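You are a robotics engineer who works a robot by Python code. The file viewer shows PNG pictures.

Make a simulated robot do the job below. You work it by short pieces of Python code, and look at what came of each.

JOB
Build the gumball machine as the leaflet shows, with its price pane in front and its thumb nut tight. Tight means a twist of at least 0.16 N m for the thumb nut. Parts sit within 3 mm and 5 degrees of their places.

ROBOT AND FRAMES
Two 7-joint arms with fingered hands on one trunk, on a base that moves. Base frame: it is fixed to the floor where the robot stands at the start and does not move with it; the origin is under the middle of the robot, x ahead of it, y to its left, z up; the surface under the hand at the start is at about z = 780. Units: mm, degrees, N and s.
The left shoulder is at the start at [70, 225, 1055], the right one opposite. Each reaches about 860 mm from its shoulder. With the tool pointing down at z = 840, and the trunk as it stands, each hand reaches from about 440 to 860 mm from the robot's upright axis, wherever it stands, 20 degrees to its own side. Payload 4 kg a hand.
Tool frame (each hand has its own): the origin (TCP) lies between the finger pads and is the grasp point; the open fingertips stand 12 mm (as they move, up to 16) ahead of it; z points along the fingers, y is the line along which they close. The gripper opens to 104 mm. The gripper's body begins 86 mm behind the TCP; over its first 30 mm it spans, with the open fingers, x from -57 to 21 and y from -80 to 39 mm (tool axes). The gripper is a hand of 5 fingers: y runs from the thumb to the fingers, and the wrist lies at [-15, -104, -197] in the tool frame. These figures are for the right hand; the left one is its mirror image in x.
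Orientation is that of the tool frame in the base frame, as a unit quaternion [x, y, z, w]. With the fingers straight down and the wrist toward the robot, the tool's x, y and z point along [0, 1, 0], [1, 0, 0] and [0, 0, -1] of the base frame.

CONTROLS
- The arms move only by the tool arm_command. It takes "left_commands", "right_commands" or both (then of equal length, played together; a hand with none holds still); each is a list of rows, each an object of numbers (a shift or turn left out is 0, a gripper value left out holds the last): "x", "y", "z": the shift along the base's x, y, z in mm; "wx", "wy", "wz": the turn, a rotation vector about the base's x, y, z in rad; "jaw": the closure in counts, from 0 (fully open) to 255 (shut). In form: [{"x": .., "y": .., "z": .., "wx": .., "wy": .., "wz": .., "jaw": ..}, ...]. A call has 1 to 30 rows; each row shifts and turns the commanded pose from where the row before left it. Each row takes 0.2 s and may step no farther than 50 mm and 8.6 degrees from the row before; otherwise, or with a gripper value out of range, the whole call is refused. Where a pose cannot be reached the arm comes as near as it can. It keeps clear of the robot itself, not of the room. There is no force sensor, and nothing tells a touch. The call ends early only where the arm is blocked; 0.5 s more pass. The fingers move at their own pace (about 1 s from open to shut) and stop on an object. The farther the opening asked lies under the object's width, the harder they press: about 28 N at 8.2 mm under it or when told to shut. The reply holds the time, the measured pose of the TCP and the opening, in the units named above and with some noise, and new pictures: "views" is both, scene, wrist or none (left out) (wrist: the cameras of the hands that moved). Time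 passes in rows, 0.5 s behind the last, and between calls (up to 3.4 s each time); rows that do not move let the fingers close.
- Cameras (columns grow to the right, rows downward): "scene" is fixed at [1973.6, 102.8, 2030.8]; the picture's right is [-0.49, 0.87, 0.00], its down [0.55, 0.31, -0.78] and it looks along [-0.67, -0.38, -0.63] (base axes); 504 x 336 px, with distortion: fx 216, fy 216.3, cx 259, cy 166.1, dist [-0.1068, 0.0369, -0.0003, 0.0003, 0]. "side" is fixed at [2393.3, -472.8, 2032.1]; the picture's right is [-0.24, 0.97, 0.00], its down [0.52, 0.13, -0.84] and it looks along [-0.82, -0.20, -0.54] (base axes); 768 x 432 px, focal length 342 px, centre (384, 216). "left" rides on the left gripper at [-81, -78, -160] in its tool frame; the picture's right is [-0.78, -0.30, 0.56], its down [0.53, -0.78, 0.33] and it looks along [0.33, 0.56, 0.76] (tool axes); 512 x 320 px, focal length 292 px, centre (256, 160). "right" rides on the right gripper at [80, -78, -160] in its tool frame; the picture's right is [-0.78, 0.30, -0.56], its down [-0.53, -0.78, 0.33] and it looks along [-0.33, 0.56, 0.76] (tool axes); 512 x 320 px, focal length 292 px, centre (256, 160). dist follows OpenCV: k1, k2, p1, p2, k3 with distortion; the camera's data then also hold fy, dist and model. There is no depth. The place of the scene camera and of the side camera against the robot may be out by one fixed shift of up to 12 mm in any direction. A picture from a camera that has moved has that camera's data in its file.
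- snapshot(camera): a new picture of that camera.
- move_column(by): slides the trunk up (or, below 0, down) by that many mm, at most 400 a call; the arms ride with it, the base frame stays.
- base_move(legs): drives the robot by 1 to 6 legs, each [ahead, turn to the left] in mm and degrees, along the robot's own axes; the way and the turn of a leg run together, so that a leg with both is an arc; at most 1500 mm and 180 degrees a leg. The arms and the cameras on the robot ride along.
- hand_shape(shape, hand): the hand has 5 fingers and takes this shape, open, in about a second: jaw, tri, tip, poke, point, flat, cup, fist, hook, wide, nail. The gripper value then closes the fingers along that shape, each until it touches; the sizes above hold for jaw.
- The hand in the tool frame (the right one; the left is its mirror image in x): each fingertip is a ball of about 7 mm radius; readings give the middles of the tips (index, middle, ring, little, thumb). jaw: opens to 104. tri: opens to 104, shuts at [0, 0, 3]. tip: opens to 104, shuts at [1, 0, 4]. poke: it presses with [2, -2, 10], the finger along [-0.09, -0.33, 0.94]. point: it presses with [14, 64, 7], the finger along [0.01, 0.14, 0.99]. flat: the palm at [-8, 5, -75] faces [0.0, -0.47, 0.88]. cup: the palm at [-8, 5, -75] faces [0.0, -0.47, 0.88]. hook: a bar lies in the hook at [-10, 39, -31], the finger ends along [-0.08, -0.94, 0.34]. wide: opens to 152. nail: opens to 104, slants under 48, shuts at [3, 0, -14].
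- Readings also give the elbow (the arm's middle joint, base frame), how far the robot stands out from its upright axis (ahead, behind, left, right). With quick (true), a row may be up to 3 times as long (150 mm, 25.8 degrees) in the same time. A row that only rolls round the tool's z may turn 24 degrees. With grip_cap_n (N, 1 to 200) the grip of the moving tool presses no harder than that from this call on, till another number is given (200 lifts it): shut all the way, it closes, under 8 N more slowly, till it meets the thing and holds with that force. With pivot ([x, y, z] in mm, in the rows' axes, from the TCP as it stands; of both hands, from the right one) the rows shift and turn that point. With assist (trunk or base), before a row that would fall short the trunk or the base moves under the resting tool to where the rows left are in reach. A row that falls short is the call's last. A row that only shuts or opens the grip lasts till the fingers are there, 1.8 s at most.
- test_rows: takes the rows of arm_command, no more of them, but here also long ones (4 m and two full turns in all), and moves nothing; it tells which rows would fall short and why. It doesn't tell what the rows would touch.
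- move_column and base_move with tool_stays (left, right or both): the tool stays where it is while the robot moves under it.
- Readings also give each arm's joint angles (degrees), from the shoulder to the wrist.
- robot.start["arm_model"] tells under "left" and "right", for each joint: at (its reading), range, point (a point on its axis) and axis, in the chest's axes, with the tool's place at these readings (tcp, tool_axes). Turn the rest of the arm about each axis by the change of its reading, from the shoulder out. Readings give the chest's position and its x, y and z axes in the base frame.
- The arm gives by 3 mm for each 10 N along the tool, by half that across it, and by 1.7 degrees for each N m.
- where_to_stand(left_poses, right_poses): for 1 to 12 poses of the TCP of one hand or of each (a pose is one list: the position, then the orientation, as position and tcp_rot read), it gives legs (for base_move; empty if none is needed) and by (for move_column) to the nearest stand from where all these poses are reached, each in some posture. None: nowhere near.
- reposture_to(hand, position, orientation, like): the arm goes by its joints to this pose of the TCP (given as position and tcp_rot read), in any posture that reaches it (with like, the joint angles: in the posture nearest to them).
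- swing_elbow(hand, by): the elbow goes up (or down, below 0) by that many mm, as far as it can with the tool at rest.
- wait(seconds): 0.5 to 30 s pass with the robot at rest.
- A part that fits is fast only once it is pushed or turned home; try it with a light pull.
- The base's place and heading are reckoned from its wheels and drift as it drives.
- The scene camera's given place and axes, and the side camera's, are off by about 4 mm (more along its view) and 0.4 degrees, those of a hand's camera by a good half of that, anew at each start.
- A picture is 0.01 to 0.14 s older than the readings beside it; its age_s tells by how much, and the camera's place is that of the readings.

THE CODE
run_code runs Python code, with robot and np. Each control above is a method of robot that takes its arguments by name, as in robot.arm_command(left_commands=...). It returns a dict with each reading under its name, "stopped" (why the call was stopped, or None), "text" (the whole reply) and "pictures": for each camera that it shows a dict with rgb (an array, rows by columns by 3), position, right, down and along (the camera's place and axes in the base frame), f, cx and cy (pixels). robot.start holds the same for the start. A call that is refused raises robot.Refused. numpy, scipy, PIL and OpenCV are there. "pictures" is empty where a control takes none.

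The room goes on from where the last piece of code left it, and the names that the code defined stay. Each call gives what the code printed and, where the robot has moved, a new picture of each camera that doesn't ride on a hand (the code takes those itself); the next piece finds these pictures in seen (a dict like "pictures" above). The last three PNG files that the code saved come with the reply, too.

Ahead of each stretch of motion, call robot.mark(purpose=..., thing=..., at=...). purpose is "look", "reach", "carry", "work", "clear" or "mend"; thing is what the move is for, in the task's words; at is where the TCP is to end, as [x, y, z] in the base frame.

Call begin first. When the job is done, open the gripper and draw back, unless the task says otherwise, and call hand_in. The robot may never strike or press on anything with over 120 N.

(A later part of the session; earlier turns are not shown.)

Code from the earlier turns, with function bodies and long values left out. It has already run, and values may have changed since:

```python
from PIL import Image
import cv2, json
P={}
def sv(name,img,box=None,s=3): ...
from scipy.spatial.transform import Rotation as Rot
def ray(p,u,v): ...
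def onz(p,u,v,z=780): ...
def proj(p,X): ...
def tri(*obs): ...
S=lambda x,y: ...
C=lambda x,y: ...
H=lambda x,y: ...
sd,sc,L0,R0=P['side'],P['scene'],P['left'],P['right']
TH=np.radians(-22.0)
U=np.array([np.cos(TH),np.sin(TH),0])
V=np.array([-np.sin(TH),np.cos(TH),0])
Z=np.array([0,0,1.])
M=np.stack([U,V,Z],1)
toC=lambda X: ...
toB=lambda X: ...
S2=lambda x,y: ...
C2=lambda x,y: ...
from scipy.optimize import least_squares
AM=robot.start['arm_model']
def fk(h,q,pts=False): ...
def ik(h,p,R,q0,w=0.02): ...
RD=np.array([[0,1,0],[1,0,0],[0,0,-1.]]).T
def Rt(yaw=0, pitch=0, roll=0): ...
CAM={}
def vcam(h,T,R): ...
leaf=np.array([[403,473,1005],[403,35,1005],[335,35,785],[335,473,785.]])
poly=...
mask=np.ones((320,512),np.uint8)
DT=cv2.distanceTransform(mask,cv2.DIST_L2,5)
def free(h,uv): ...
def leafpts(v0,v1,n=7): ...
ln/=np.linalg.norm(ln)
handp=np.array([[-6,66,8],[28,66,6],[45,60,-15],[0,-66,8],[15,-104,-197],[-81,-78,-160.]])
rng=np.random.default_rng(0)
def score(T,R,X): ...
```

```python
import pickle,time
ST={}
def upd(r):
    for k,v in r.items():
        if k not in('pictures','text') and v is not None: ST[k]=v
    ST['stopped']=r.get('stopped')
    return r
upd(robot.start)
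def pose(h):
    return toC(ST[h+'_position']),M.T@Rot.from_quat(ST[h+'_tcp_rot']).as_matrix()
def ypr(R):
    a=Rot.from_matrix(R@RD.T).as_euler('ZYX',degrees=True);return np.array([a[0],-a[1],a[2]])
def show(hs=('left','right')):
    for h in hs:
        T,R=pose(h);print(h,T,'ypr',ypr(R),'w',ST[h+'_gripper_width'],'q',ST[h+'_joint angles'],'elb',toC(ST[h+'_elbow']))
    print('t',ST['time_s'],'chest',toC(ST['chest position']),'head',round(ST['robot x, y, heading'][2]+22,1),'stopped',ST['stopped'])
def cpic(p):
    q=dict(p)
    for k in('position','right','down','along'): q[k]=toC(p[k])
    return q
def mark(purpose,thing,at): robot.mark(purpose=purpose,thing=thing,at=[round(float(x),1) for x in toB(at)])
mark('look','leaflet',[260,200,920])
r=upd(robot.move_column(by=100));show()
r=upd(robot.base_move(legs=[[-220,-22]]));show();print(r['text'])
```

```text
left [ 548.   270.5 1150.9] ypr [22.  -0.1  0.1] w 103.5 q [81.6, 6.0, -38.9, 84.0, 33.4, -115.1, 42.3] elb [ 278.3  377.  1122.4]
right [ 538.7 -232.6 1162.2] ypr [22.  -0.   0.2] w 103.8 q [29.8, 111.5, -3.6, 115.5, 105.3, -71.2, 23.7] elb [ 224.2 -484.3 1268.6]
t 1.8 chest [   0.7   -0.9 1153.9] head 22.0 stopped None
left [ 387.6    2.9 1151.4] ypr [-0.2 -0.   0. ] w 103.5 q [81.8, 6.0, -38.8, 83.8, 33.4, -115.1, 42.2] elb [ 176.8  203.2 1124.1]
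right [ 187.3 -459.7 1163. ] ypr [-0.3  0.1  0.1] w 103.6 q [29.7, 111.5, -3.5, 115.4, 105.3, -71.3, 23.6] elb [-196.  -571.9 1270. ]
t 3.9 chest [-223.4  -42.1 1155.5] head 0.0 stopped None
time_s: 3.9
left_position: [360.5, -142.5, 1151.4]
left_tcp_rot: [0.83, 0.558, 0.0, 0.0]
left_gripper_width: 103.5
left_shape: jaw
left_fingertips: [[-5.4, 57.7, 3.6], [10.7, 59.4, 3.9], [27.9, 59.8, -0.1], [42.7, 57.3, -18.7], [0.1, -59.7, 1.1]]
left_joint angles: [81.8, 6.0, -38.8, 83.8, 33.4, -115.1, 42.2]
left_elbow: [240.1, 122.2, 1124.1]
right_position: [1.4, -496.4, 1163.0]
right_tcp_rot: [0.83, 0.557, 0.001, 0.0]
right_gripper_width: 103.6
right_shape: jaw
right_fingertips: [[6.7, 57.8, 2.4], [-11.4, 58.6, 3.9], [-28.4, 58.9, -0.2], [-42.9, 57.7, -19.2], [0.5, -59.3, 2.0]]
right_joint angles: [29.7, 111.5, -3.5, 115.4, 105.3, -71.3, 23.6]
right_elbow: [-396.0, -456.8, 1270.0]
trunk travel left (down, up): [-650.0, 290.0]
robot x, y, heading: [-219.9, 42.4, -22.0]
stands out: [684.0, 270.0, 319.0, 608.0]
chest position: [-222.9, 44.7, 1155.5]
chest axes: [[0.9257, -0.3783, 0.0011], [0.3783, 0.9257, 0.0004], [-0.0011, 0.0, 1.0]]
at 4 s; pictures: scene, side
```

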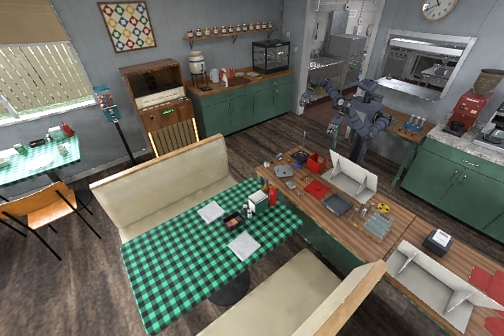

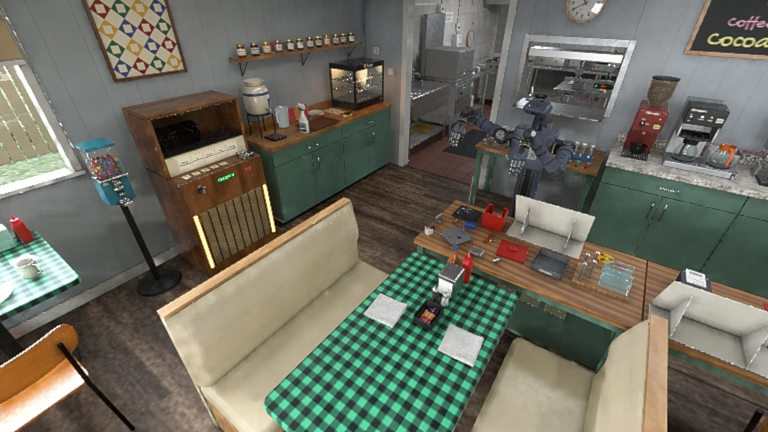

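```python
PIC={}
def snap(h,name=None,n=1):
    ps=[robot.snapshot(camera=h) for i in range(n)]
    p=cpic(ps[-1]['pictures'][h])
    if n>1:
        p['rgb']=np.mean([x['pictures'][h]['rgb'].astype(float) for x in ps],0).round().astype(np.uint8)
        for k in('position','right','down','along'): p[k]=toC(np.mean([x['pictures'][h][k] for x in ps],0))
    if h in('left','right'): p['T'],p['R']=pose(h);p['hand']=h
    if name: PIC[name]=p
    return p
for k in P: PIC[k+'0']=cpic(P[k])
snap('left','L1',3);snap('right','R1',3)
sv('left.png',PIC['L1']['rgb'],None,2.5);sv('right.png',PIC['R1']['rgb'],None,2.5)
r=robot.snapshot(camera='left');print(r.keys(),r['text'][:600])
from scipy.spatial.transform import Slerp
from scipy.interpolate import PchipInterpolator
CMD={h:pose(h) for h in('left','right')}
def mkposes(start,wps,v=40,w=7.5,ease=True,n=None):
    # wps: list of (T,R); smooth curve through them, step<=v mm and w deg
    Ts=[np.array(start[0],float)];Rs=[start[1]]
    for T,R in wps: Ts.append(np.array(T,float));Rs.append(Rs[-1] if R is None else R)
    Ts=np.array(Ts);Rr=Rot.from_matrix(np.array(Rs))
    c=np.maximum(np.linalg.norm(np.diff(Ts,axis=0),axis=1)/v,np.degrees((Rr[1:]*Rr[:-1].inv()).magnitude())/w)+1e-6
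    s=np.r_[0,np.cumsum(c)];f=PchipInterpolator(s,Ts) if len(s)>2 else (lambda x:Ts[0]+np.outer(x/s[-1],Ts[1]-Ts[0]));sl=Slerp(s,Rr)
    x=np.linspace(0,s[-1],400);TT=f(x);RR=sl(x)
    d=np.r_[0,np.cumsum(np.maximum(np.linalg.norm(np.diff(TT,axis=0),axis=1)/v,np.degrees((RR[1:]*RR[:-1].inv()).magnitude())/w)+1e-9)]
    N=n or max(1,int(np.ceil(d[-1]+(1 if ease and d[-1]>1.5 else 0)-1e-3)))
    k=np.ones(N)
    if ease and N>2: k[0]=k[-1]=0.5
    xs=np.clip(np.interp(np.cumsum(k)/k.sum()*d[-1],d,x),0,s[-1])
    return list(zip(f(xs),sl(xs).as_matrix()))
def torows(start,poses,jaw=None):
    rows=[];T0,R0=start
    for i,(T,R) in enumerate(poses):
        d=toB(T-T0);w=toB(Rot.from_matrix(R@R0.T).as_rotvec())
        row=dict(x=float(d[0]),y=float(d[1]),z=float(d[2]),wx=float(w[0]),wy=float(w[1]),wz=float(w[2]))
        if jaw is not None:
            j=jaw[i] if hasattr(jaw,'__len__') else jaw
            if j is not None: row['jaw']=float(j)
        rows.append(row);T0,R0=T,R
    return rows
def test(h,wps):
    ps=[];R=CMD[h][1]
    for T,Rr in wps:
        R=R if Rr is None else Rr;ps.append((np.array(T,float),R))
    r=robot.test_rows(**{h+'_commands':torows(CMD[h],ps)});print(r['text'][:900]);return r
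def play(pl,jaw={},quiet=False,**kw):
    N=max(len(p) for p in pl.values())
    rows={h:torows(CMD[h],list(p)+[p[-1]]*(N-len(p)),(list(jaw[h])+[None]*N if hasattr(jaw.get(h),'__len__') else jaw.get(h))) for h,p in pl.items()}
    for i in range(0,N,30):
        r=upd(robot.arm_command(**{h+'_commands':rw[i:i+30] for h,rw in rows.items()},**kw))
        if r['stopped']: break
    for h,p in pl.items():
        CMD[h]=p[-1];T,R=pose(h)
        e=T-CMD[h][0];ea=np.degrees(Rot.from_matrix(R@CMD[h][1].T).as_rotvec())
        if not quiet: print(h,'at',T,'ypr',ypr(R),'err',e,ea,'w',ST[h+'_gripper_width'],'q',np.round(ST[h+'_joint angles']).astype(int).tolist(),'rows',N,'t',ST['time_s'])
        if r['stopped']: CMD[h]=(T,R)
    if r['stopped']: print('STOPPED',r['stopped'],r['text'][:700])
    return r
def go(h,wps,jaw=None,v=40,w=7.5,quiet=False,**kw):
    return play({h:mkposes(CMD[h],wps,v,w)},{h:jaw} if jaw is not None else {},quiet,**kw)
for y,p,r_ in [(0,40,-20),(0,45,0),(5,45,-30),(10,35,-25),(-10,45,-15)]:
  R=Rt(y,p,r_);print(y,p,r_)
  for T in [(255,250,930),(255,350,930),(255,470,930)]:
    T=np.array(T,float);X=leafpts(35,473,23);c=vcam('left',T,R);ok=free('left',proj(c,X))>2
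    full=ok.reshape(23,23).all(0);vv=np.linspace(35,473,23)[full]
    print('  ',T,round(ok.mean(),2),(vv.min(),vv.max()) if len(vv) else None,round(score(T,R,X[ok])[1],2),round(((T+handp@R.T-[335,0,785])@ln).min()),ik('left',T-[-223,-42,1155],R,[20,20,20,100,50,-60,0]))
```

```text
dict_keys(['stopped', 'text', 'taken', 'pictures']) taken
0 40 -20
   [255. 250. 930.] 0.58 (np.float64(35.0), np.float64(214.1818181818182)) 0.95 71 (array([-11. ,  12.8,  26.8, 131.2,  56.6, -53.7, -14.3]), np.float64(0.005162783129816467), np.float64(0.0006813505098998461))
   [255. 350. 930.] 0.64 (np.float64(134.54545454545456), np.float64(313.72727272727275)) 0.95 71 (array([ -5. ,  16.2,  41.8, 118.6,  72.4, -63.7, -27.2]), np.float64(0.005499730922943935), np.float64(0.0010176863275691312))
   [255. 470. 930.] 0.58 (np.float64(254.0), np.float64(433.1818181818182)) 0.96 71 (array([  4.5,  24.8,  52.8,  97.5,  80.6, -75.2, -39.6]), np.float64(0.005546150624948466), np.float64(0.0013158893615889326))
0 45 0
   [255. 250. 930.] 0.57 (np.float64(114.63636363636364), np.float64(254.0)) 0.97 81 (array([-14.3,   3.3,  18.3, 138.5,  25.7, -44.9, -13.4]), np.float64(0.006214791701902022), np.float64(0.001115393654137093))
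   [255. 350. 930.] 0.52 (np.float64(234.0909090909091), np.float64(353.54545454545456)) 1.0 81 (array([-13.9,  14.1,  33.4, 129.3,  49. , -44.3, -21.8]), np.float64(0.005691060210754063), np.float64(0.000922163494579868))
   [255. 470. 930.] 0.42 (np.float64(353.54545454545456), np.float64(473.0)) 1.04 81 (array([ -4.9,  19.4,  48.8, 111.6,  69.5, -54.6, -41.3]), np.float64(0.0064116762255694475), np.float64(0.0015999427415319227))
5 45 -30
   [255. 250. 930.] 0.56 (np.float64(35.0), np.float64(214.1818181818182)) 0.92 73 (array([-11.1,   7.5,  30.5, 126.9,  70. , -51.5, -25.1]), np.float64(0.006458016272211278), np.float64(0.0012328860723112818))
   [255. 350. 930.] 0.65 (np.float64(134.54545454545456), np.float64(313.72727272727275)) 0.91 73 (array([ -2.3,  11.1,  45.8, 114. ,  80.9, -65.7, -33.9]), np.float64(0.005875337090077511), np.float64(0.0012741174818402647))
   [255. 470. 930.] 0.6 (np.float64(254.0), np.float64(433.1818181818182)) 0.91 73 (array([  7.6,  22.1,  56.2,  92.3,  86.3, -77.8, -42.9]), np.float64(0.0059199984067081395), np.float64(0.0014610257728709236))
10 35 -25
   [255. 250. 930.] 0.63 (np.float64(54.90909090909091), np.float64(234.0909090909091)) 0.95 70 (array([ -9. ,   8.8,  26. , 134.3,  44.6, -58.4,  -2.2]), np.float64(0.004625616294933003), np.float64(0.0005475358603582291))
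   [255. 350. 930.] 0.6 (np.float64(154.45454545454547), np.float64(333.6363636363636)) 0.97 70 (array([ -6.1,  16.2,  40. , 122.6,  62.6, -62.1, -12.9]), np.float64(0.004695226712953017), np.float64(0.0005515305269354638))
   [255. 470. 930.] 0.53 (np.float64(273.90909090909093), np.float64(453.0909090909091)) 0.98 70 (array([  2. ,  24.7,  51.3, 102.3,  74.2, -70.9, -26.9]), np.float64(0.004814440568810376), np.float64(0.001005315676583896))
-10 45 -15
   [255. 250. 930.] 0.53 (np.float64(35.0), np.float64(194.27272727272728)) 0.91 73 (array([-10.4,  12.6,  29.2, 127.2,  69.5, -54.2, -30.3]), np.float64(0.0065366218870336595), np.float64(0.001281299561033227))
   [255. 350. 930.] 0.68 (np.float64(114.63636363636364), np.float64(293.8181818181818)) 0.89 73 (array([ -2.1,  14.9,  44.3, 114. ,  80.7, -68.6, -40.8]), np.float64(0.006103408307913819), np.float64(0.0013585828796668481))
   [255. 470. 930.] 0.66 (np.float64(234.0909090909091), np.float64(433.1818181818182)) 0.89 73 (array([  7.8,  25. ,  54.4,  91.9,  86. , -80.8, -50.9]), np.float64(0.006309265311091607), np.float64(0.001558623384380232))
at 4 s; pictures: left.png, right.png
```

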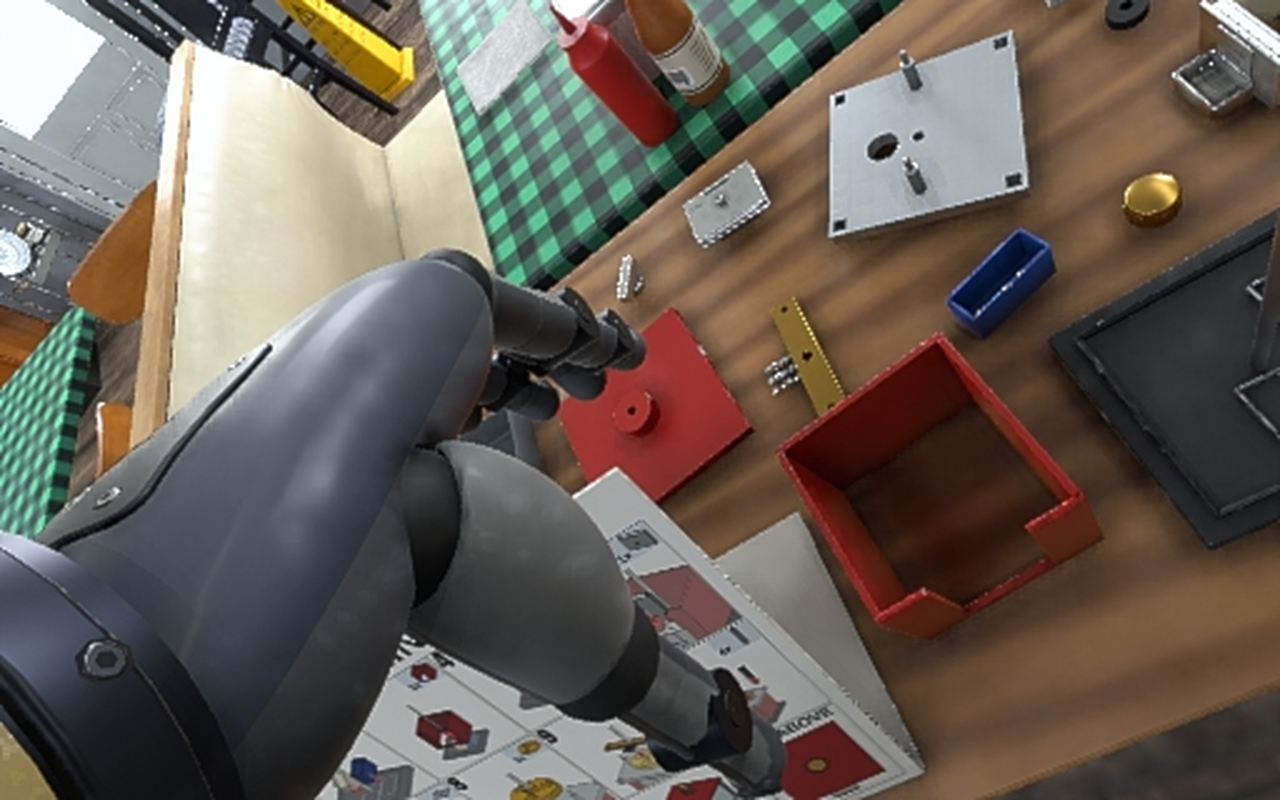

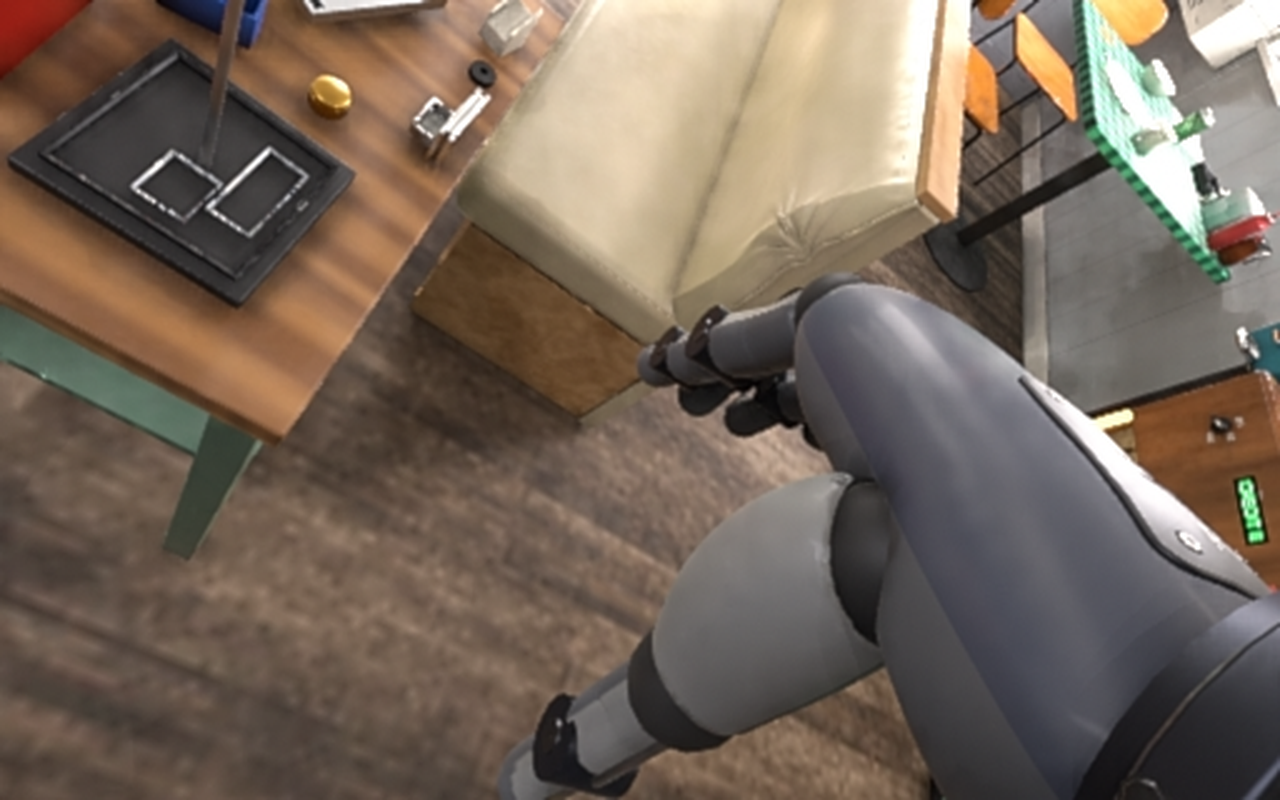

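```python
L1,R1,R0,L0,sd,sc=[PIC[k] for k in('L1','R1','right0','left0','side0','scene0')]
print('BR',onz(L1,*H(923,770),783),'standFR',onz(L1,*H(799,513),783))
print('TR',tri((L1,*H(617,467)),(sd,*S(582,125)),(sc,*C(592,133))))
print('deck corners',tri((L1,*H(1014,31)),(R0,*H(641,438))),tri((L1,*H(830,93)),(R0,*H(592,258))),tri((L1,*H(829,234)),(R0,*H(406,256))),tri((L1,*H(1028,189)),(R0,*H(456,470))))
print('body top',tri((L1,*H(938,333)),(R0,*H(183,366))))
print('base corner',tri((L1,*H(1049,338)),(R0,*H(240,512)),(R1,*H(172,40))))
print('nut',tri((L1,*H(1152,194)),(R0,*H(439,596)),(R1,*H(330,93))))
Rl=Rt(5,40,-18)
test('left',[((300,120,1090),Rt(2,20,-8)),((258,240,940),Rl),((258,370,935),None),((258,490,935),None)])
```

```text
BR [332.6  61.2 783. ] standFR [521.1  60.5 783. ]
TR (array([ 472.9,   58.7, 1050. ]), [4.2, 11.5, 13.4])
deck corners (array([ 722.5, -252.9,  857.9]), [0.5, 0.5]) (array([ 801.5, -137.7,  843. ]), [1.3, 1.3]) (array([686.7, -74.2, 834. ]), [1.4, 1.4]) (array([ 621.8, -196. ,  832.5]), [0.9, 0.9])
body top (array([526.6, -93.4, 902.5]), [0.1, 0.1])
base corner (array([ 528.7, -146.5,  801.7]), [5.9, 3.0, 5.3])
nut (array([ 577.3, -247.9,  804.9]), [6.0, 2.5, 6.0])
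every row is in reach
left fingertips at the last pose, as now bent (base frame): [[464.0, 338.0, 971.0], [474.0, 351.0, 967.0], [480.0, 367.0, 967.0], [476.0, 390.0, 975.0], [381.0, 369.0, 896.0]]
at 4 s; pictures: scene, side
```

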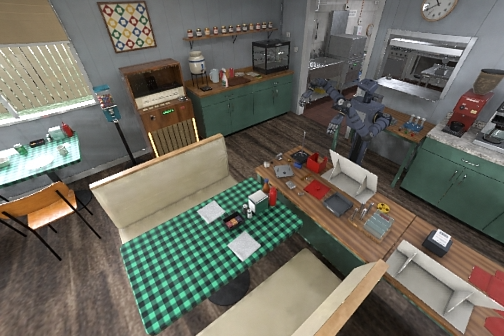

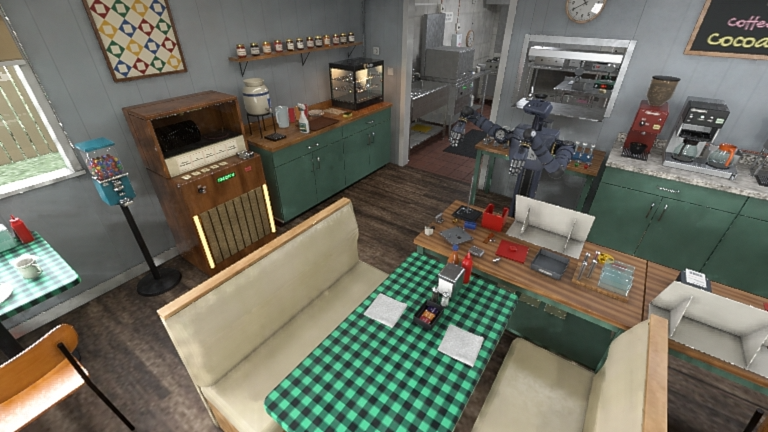

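```python
print([onz(L1,*H(617,467),z) for z in(980,1000,1020,1040)])
Rl=Rt(5,38,-18)
mark('look','leaflet',[275,265,945])
go('left',[((310,130,1090),Rt(2,20,-8)),((275,265,945),Rl)])
p=snap('left','leaf1',6);sv('left.png',p['rgb'],None,3)
```

```text
[array([522.5,  94.9, 980. ]), array([ 509.6,   84.5, 1000. ]), array([ 496.8,   74. , 1020. ]), array([ 484. ,   63.5, 1040. ])]
left at [278.3 264.6 945.5] ypr [  4.8  37.9 -17.9] err [ 3.3 -0.4  0.5] [ 0.1  0.2 -0.1] w 103.5 q [-21, 54, 11, 132, 20, -32, 50] rows 11 t 6.6
at 7 s; pictures: scene, side, left.png
```

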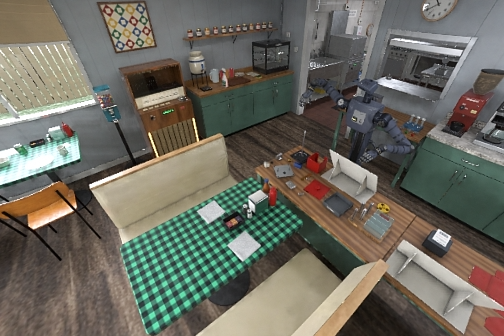

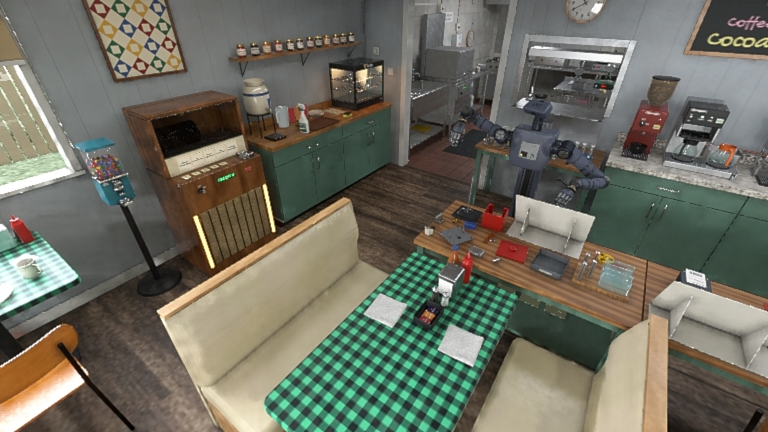

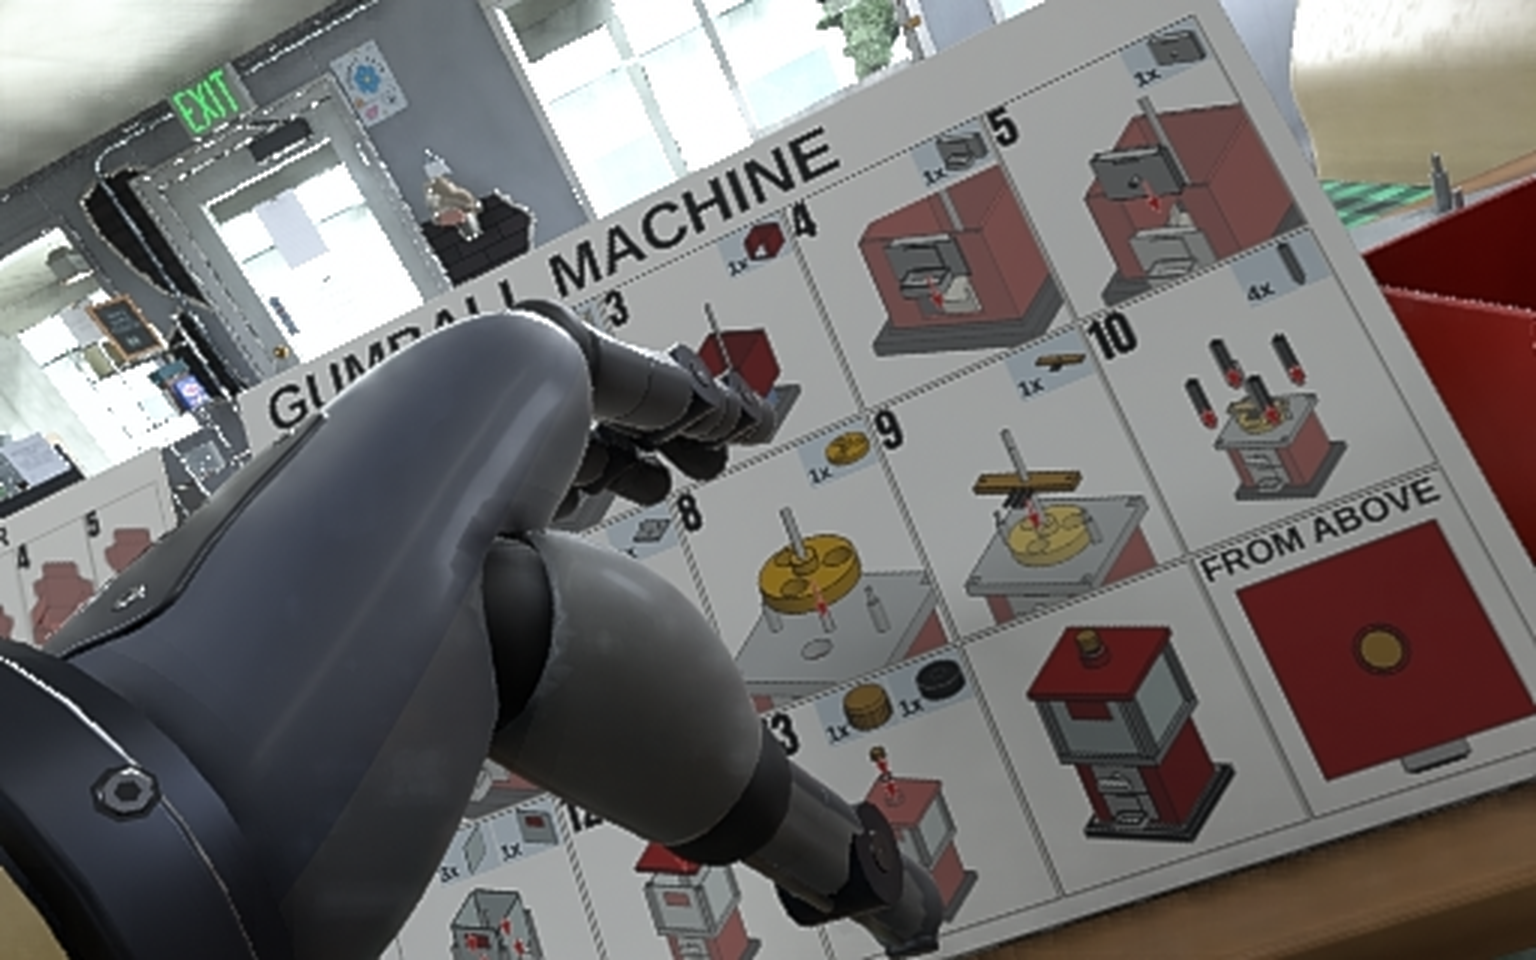

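```python
H3=lambda x,y:(x/3-0.5+1/6,y/3-0.5+1/6)
lf=PIC['leaf1']
a=tri((L1,*H(816,765)),(lf,*H3(1380,648)));print('nut in top view',a)
print('fromabove TR',tri((L1,*H(836,720)),(lf,*H3(1436,519))),'BR',tri((L1,*H(883,767)),(lf,*H3(1535,718))))
print('TR body5',tri((L1,*H(693,569)),(lf,*H3(1243,106))),'icon5',tri((L1,*H(633,541)),(lf,*H3(1175,48))))
print('wheel8',tri((L1,*H(537,789)),(lf,*H3(810,570))),'icon3',tri((L1,*H(424,670)),(lf,*H3(763,242))))
```

```text
nut in top view (array([355.6, 111.2, 826.2]), [1.2, 1.2])
fromabove TR (array([371. ,  78.5, 853.1]), [1.8, 1.8]) BR (array([341.8,  80.5, 795.5]), [0.0, 0.0])
TR body5 (array([443.6,  71.7, 986.2]), [2.4, 2.4]) icon5 (array([ 459.9,   83.2, 1013.3]), [0.8, 0.8])
wheel8 (array([400.1, 272. , 901.9]), [3.4, 3.4]) icon3 (array([ 461.5,  243.5, 1010.7]), [3.2, 3.2])
at 7 s; pictures: none, as the robot has not moved
```

```python
LO=np.array([335,0,783.]);LD=np.array([0.475,0,0.88]);LN=np.array([-0.88,0,0.475])
def rect(p,O,ax,ay,w,h,s):
    x,y=np.meshgrid(np.arange(int(w*s))/s,np.arange(int(h*s))/s)
    X=O+x[...,None]*np.array(ax)+y[...,None]*np.array(ay);uv=proj(p,X).astype(np.float32)
    return cv2.remap(p['rgb'],uv[...,0],uv[...,1],cv2.INTER_LANCZOS4)
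def leafrect(p,v0,v1,s=5,top=285,hh=285,g=0.75):
    im=rect(p,LO+LD*top+[0,v1,0],[0,-1,0],-LD,v1-v0,hh,s).astype(float)
    return (np.clip(im/im.reshape(-1,3).mean(1).clip(0,255).max()*1.0,0,1)**g*255).astype(np.uint8)
def leafpts(v0,v1,n=7):
    a,b=np.meshgrid(np.linspace(v0,v1,n),np.linspace(8,262,n));return (LO+b[...,None]*LD+a[...,None]*np.array([0,1,0])).reshape(-1,3)
for y,p_,r_,T in[(5,38,-18,(275,265,945)),(8,30,-18,(325,450,945)),(8,30,-18,(325,480,955)),(8,30,-10,(325,470,955)),(8,25,-18,(320,490,945)),(15,30,-18,(325,470,955))]:
    R=Rt(y,p_,r_);T=np.array(T,float);X=leafpts(60,490,23);ok=(free('left',proj(vcam('left',T,R),X))>2).reshape(23,23)
    print(y,p_,r_,T,round(((T+handp@R.T-LO)@LN).min()),round(score(T,R,X[ok.ravel()])[1],2));print('\n'.join(''.join('#' if o else '.' for o in row[::-1]) for row in ok[::-2]))
sv('leafR.png',leafrect(lf,55,320),None,1)
```

```text
5 38 -18 [275. 265. 945.] 92 0.93
.........##############
...........############
............###########
............###########
........###############
.........##############
.........##############
....#.....#############
..####....#############
.######....###########.
.....####...##########.
.........#..#########..
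8 30 -18 [325. 450. 945.] 42 1.08
##########.............
.###########...........
..############.........
...###########.........
#############..........
#############..........
.############..........
.###########...........
..##########...........
..#########............
...########............
....#######............
8 30 -18 [325. 480. 955.] 47 1.06
##########.............
############...........
.############..........
.###########...........
############...........
###########............
###########............
###########............
##########.............
.#########.............
.########..............
....#####..............
8 30 -10 [325. 470. 955.] 50 1.08
########...............
##########.............
.###########...........
.###########...........
###########............
###########............
###########............
##########.............
##########.............
#########..............
#########..............
...#####...............
8 25 -18 [320. 490. 945.] 43 1.04
#######................
#########..............
############...........
.###########...........
###########............
###########............
###########............
###########............
##########.............
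##########.............
##########.............
#########..............
15 30 -18 [325. 470. 955.] 51 1.09
#########..............
############...........
.###########...........
.##########............
###########............
###########............
##########.............
##########.............
##########.............
.########..............
.########..............
........#..............
at 7 s; pictures: leafR.png
```

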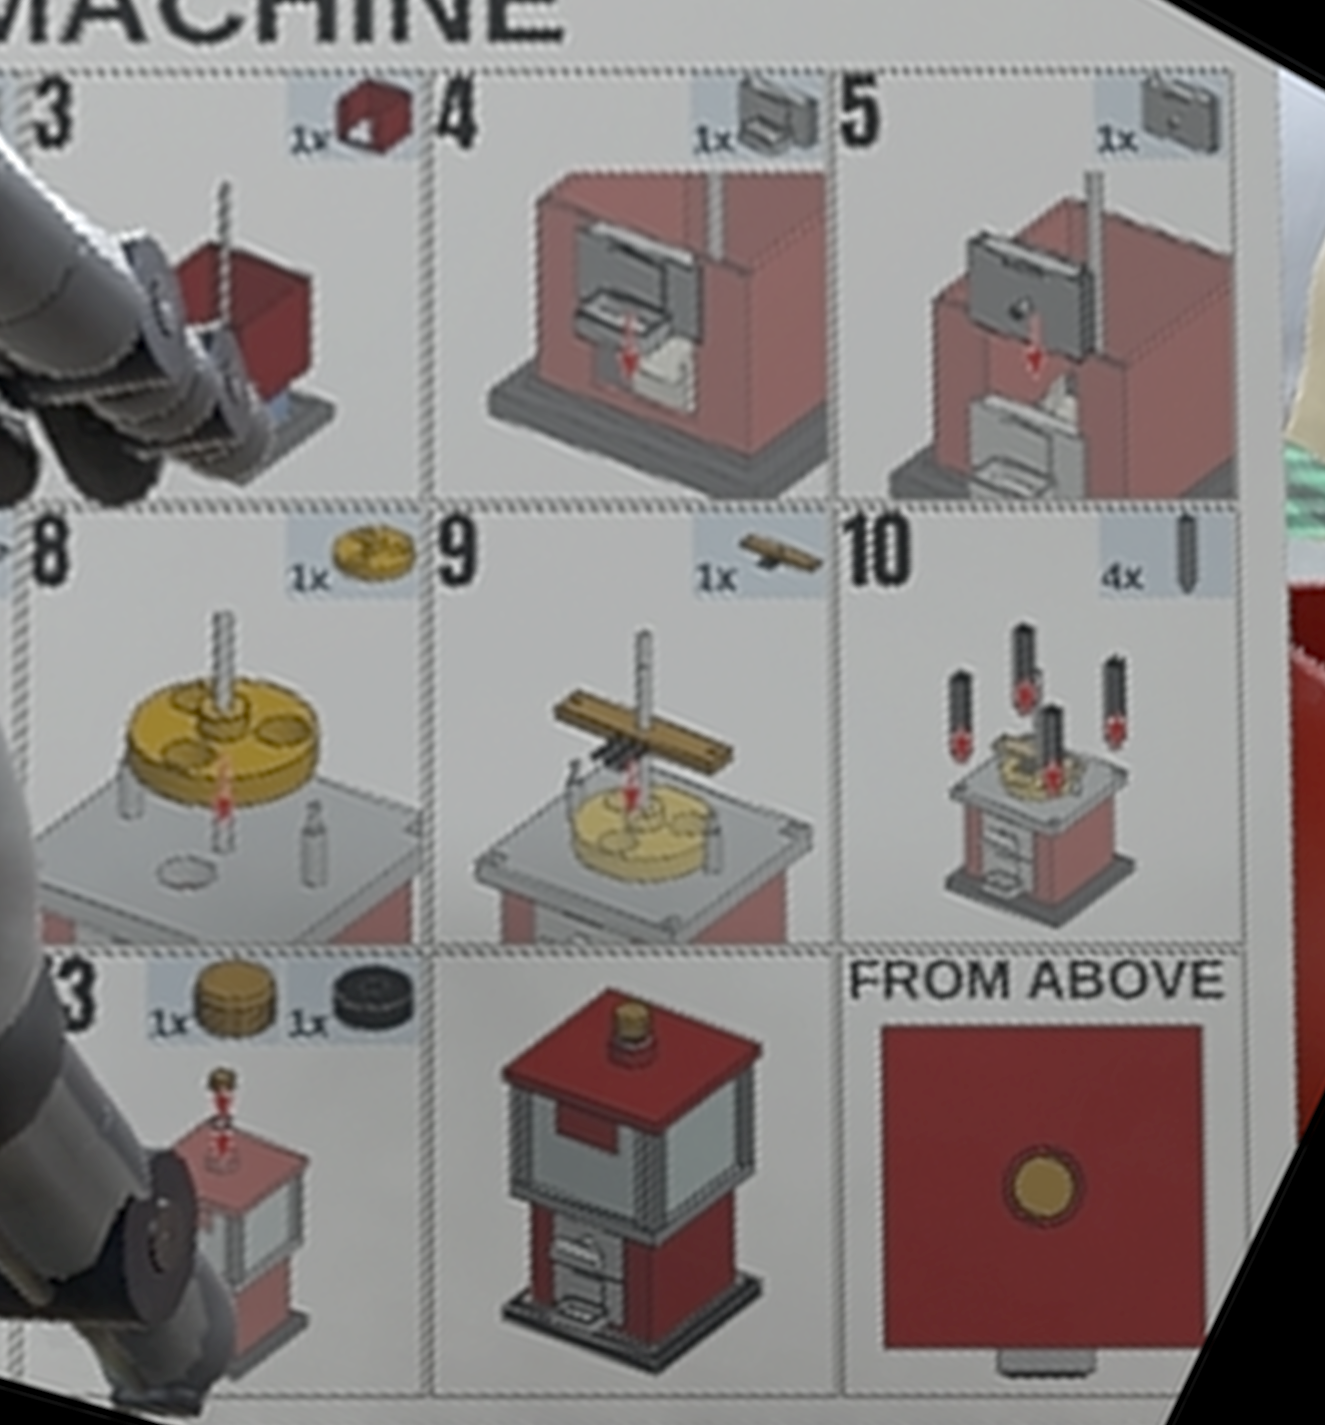

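```python
mark('look','leaflet',[318,478,950])
go('left',[((316,375,950),Rt(8,30,-16))])
p=snap('left','leaf2',6)
go('left',[((318,478,950),Rt(8,30,-14))])
p=snap('left','leaf3',6)
sv('leafM.png',leafrect(PIC['leaf2'],150,410),None,1)
sv('leafL.png',leafrect(PIC['leaf3'],240,500),None,1)
sv('left.png',p['rgb'],None,3)
```

```text
left at [316.7 375.  950.3] ypr [  7.8  30.1 -15.9] err [0.7 0.  0.3] [ 0.1 -0.1 -0.2] w 103.5 q [-29, 74, 21, 116, 41, -24, 50] rows 4 t 7.9
left at [319.5 479.8 951.1] ypr [  8.1  30.  -14. ] err [1.5 1.8 1.1] [ 0.  -0.   0.1] w 103.5 q [-46, 78, 38, 100, 85, -15, 7] rows 4 t 9.1
at 9 s; pictures: scene, side, leafM.png, leafL.png, left.png
```

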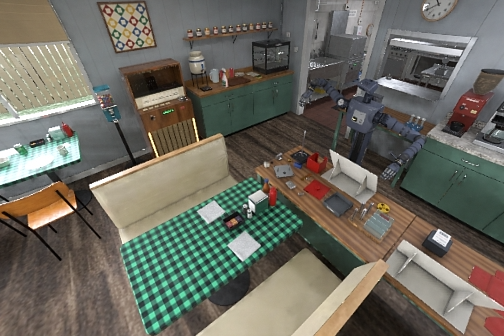

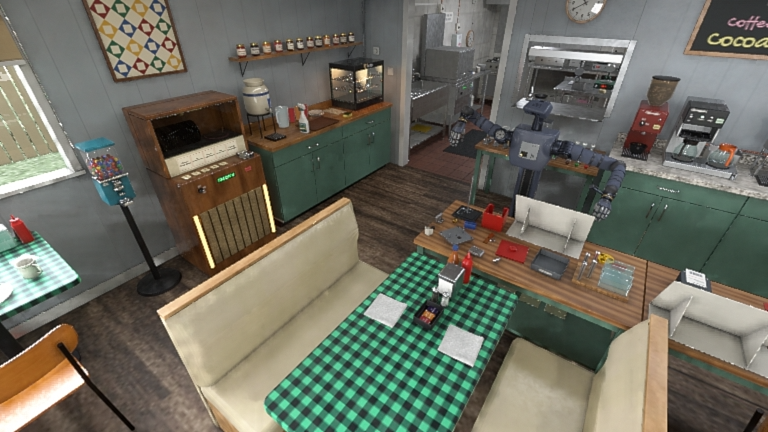

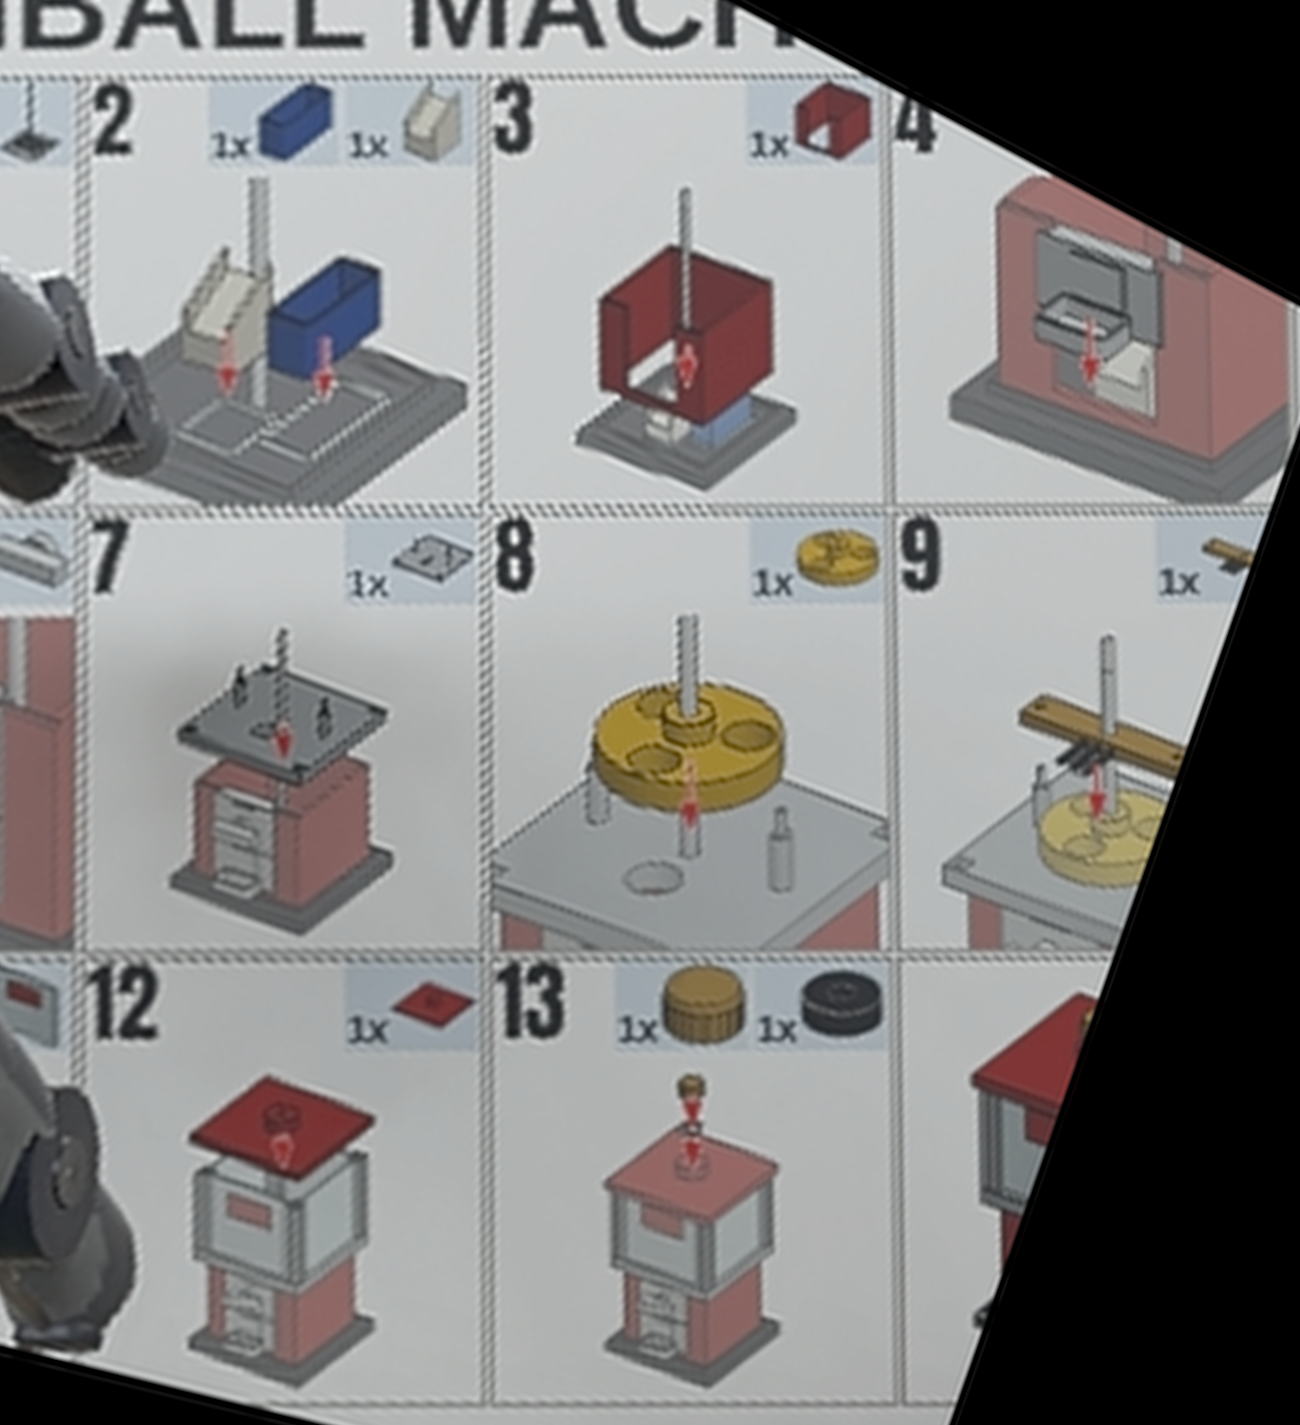

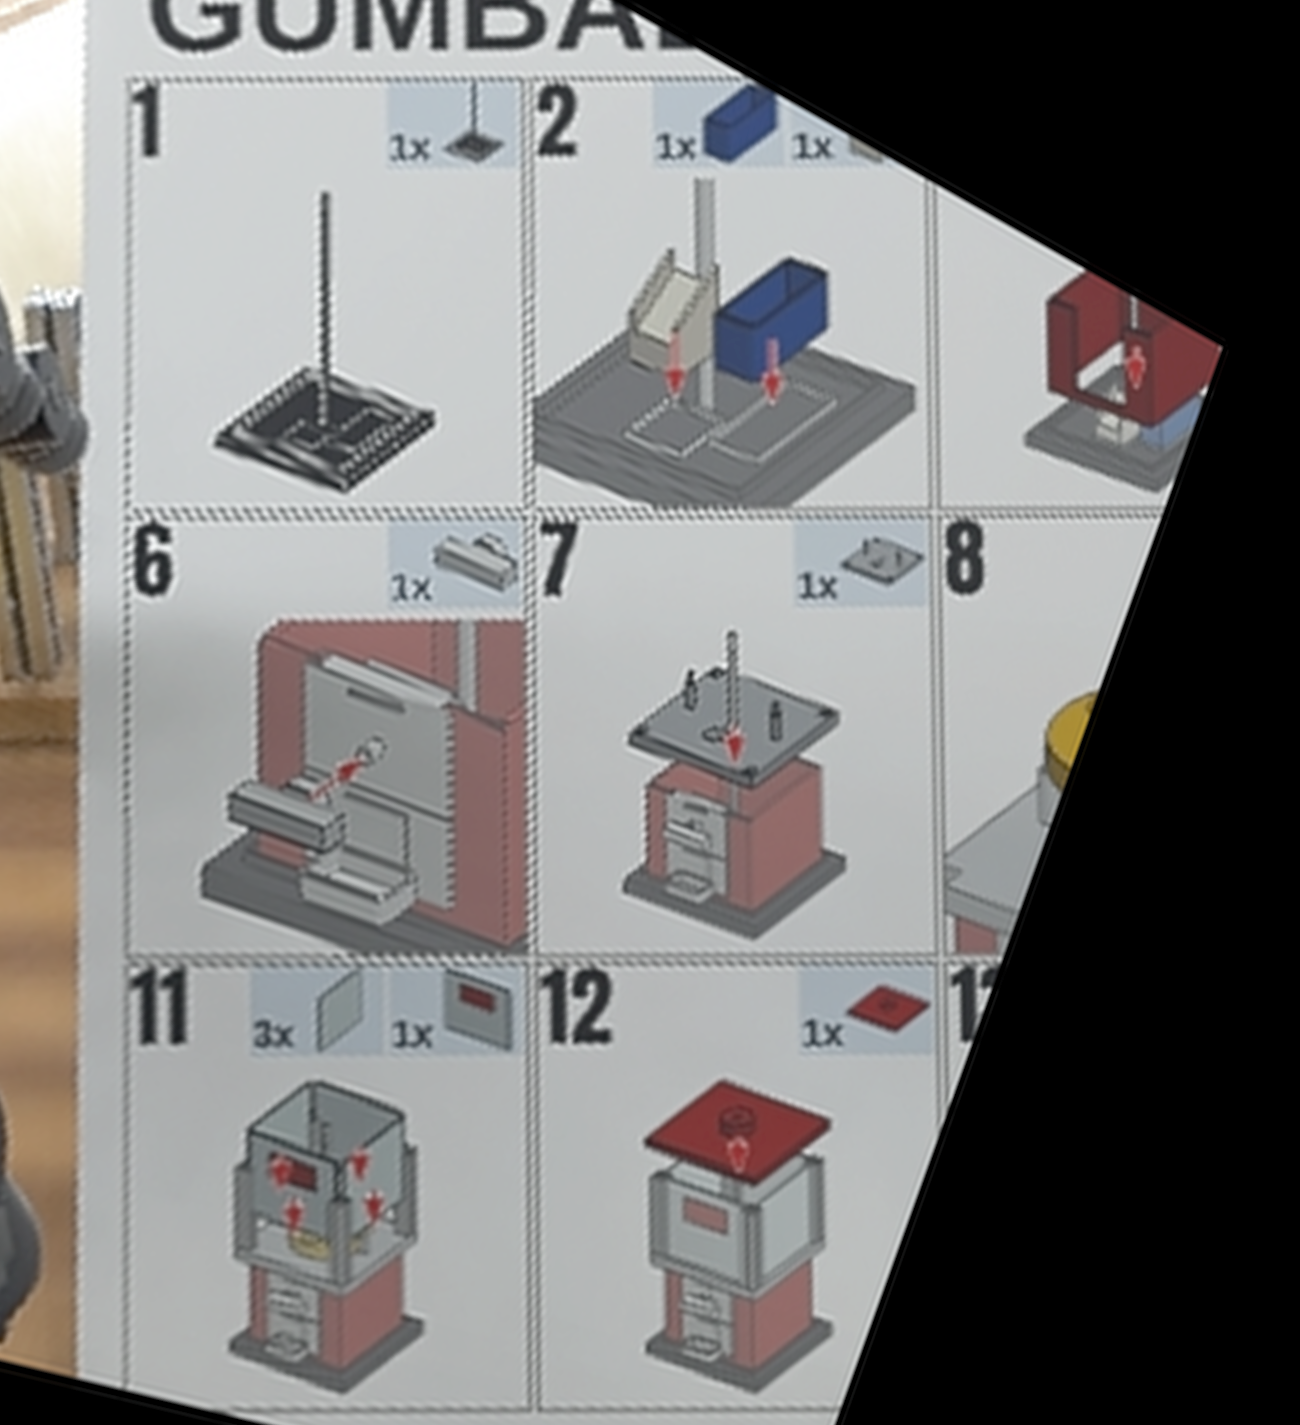

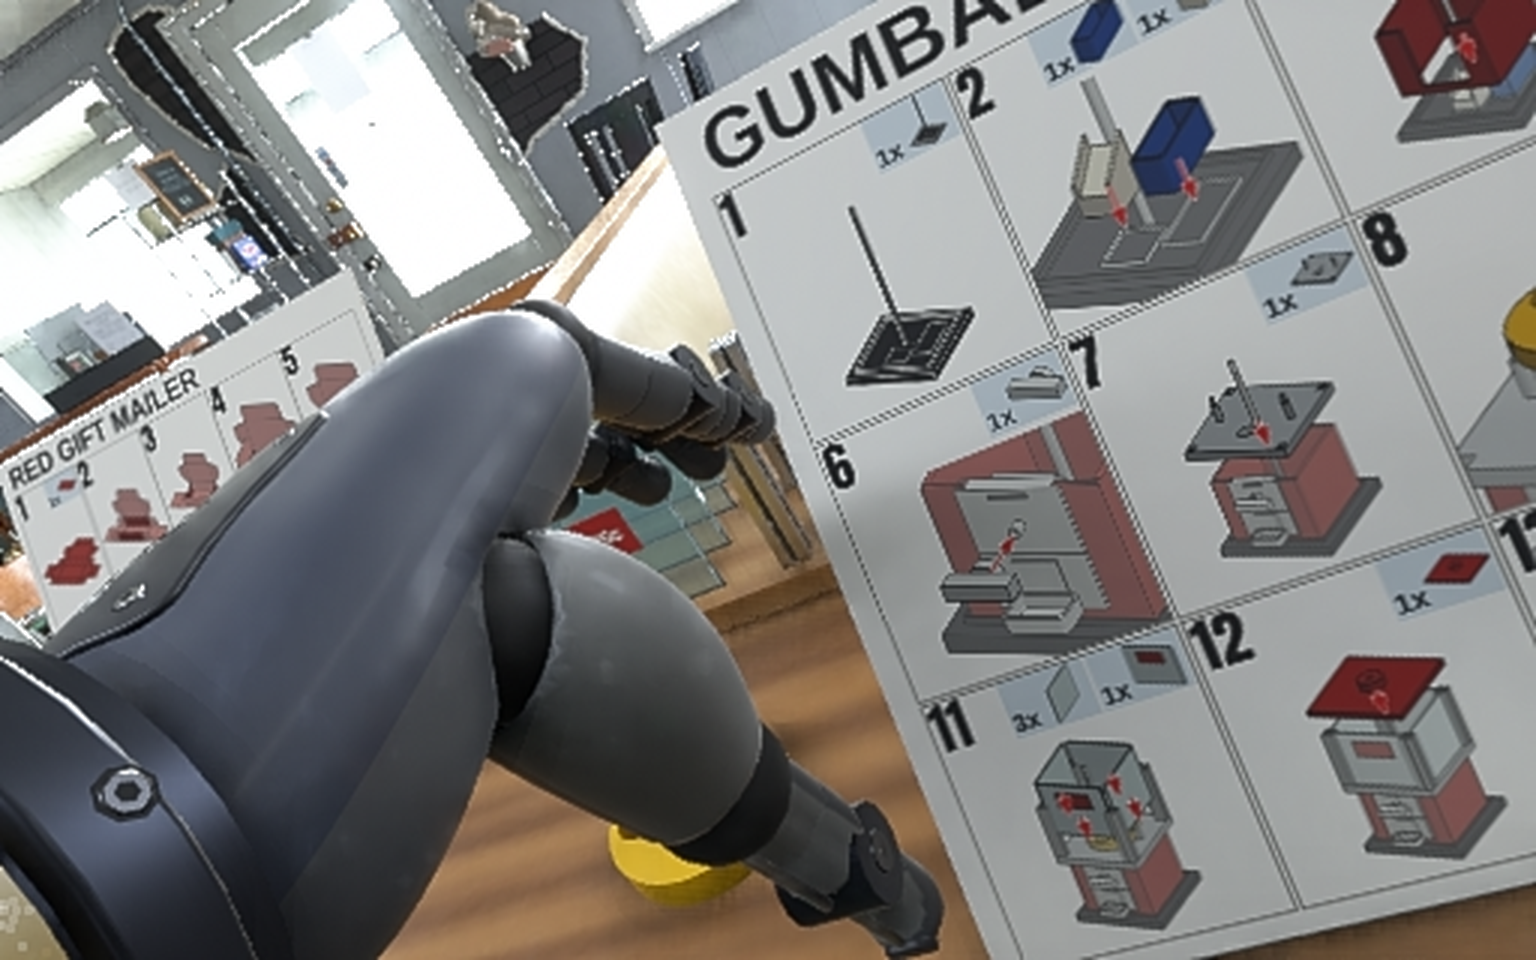

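```python
print(ST['stands out'])
def tile(name,items,s=8,cols=3):
    ims=[]
    for p,(cx,cy),hw in items:
        im=Image.fromarray(p['rgb']).crop((cx-hw,cy-hw,cx+hw,cy+hw)).resize((480,480),Image.BICUBIC);ims.append(im)
    W=Image.new('RGB',(480*cols,480*((len(ims)+cols-1)//cols)))
    for i,im in enumerate(ims): W.paste(im,(480*(i%cols),480*(i//cols)))
    W.save(name)
tile('a.png',[(R0,(184,54),30),(L1,(291,82),25),(L0,(454,41),25),(R0,(284,190),25),(R0,(236,258),32),(L1,(490,22),30)])
tile('b.png',[(R1,(180,50),25),(R1,(204,12),20),(R0,(87,92),48),(L1,(322,143),30),(L1,(376,194),72),(R1,(72,68),72)])
im=np.hstack([rect(PIC['leaf1'],LO+LD*272+[0,238,0],[0,-1,0],-LD,166,90,9)]);im2=np.hstack([rect(PIC['leaf3'],LO+LD*185+[0,478,0],[0,-1,0],-LD,83,90,9),rect(PIC['leaf1'],LO+LD*98+[0,238,0],[0,-1,0],-LD,83,90,9)])
sv('c.png',np.clip(np.vstack([im*1.5,im2*1.3]),0,255),None,0.9)
```

```text
[600.0, 270.0, 618.0, 608.0]
at 9 s; pictures: a.png, b.png, c.png
```

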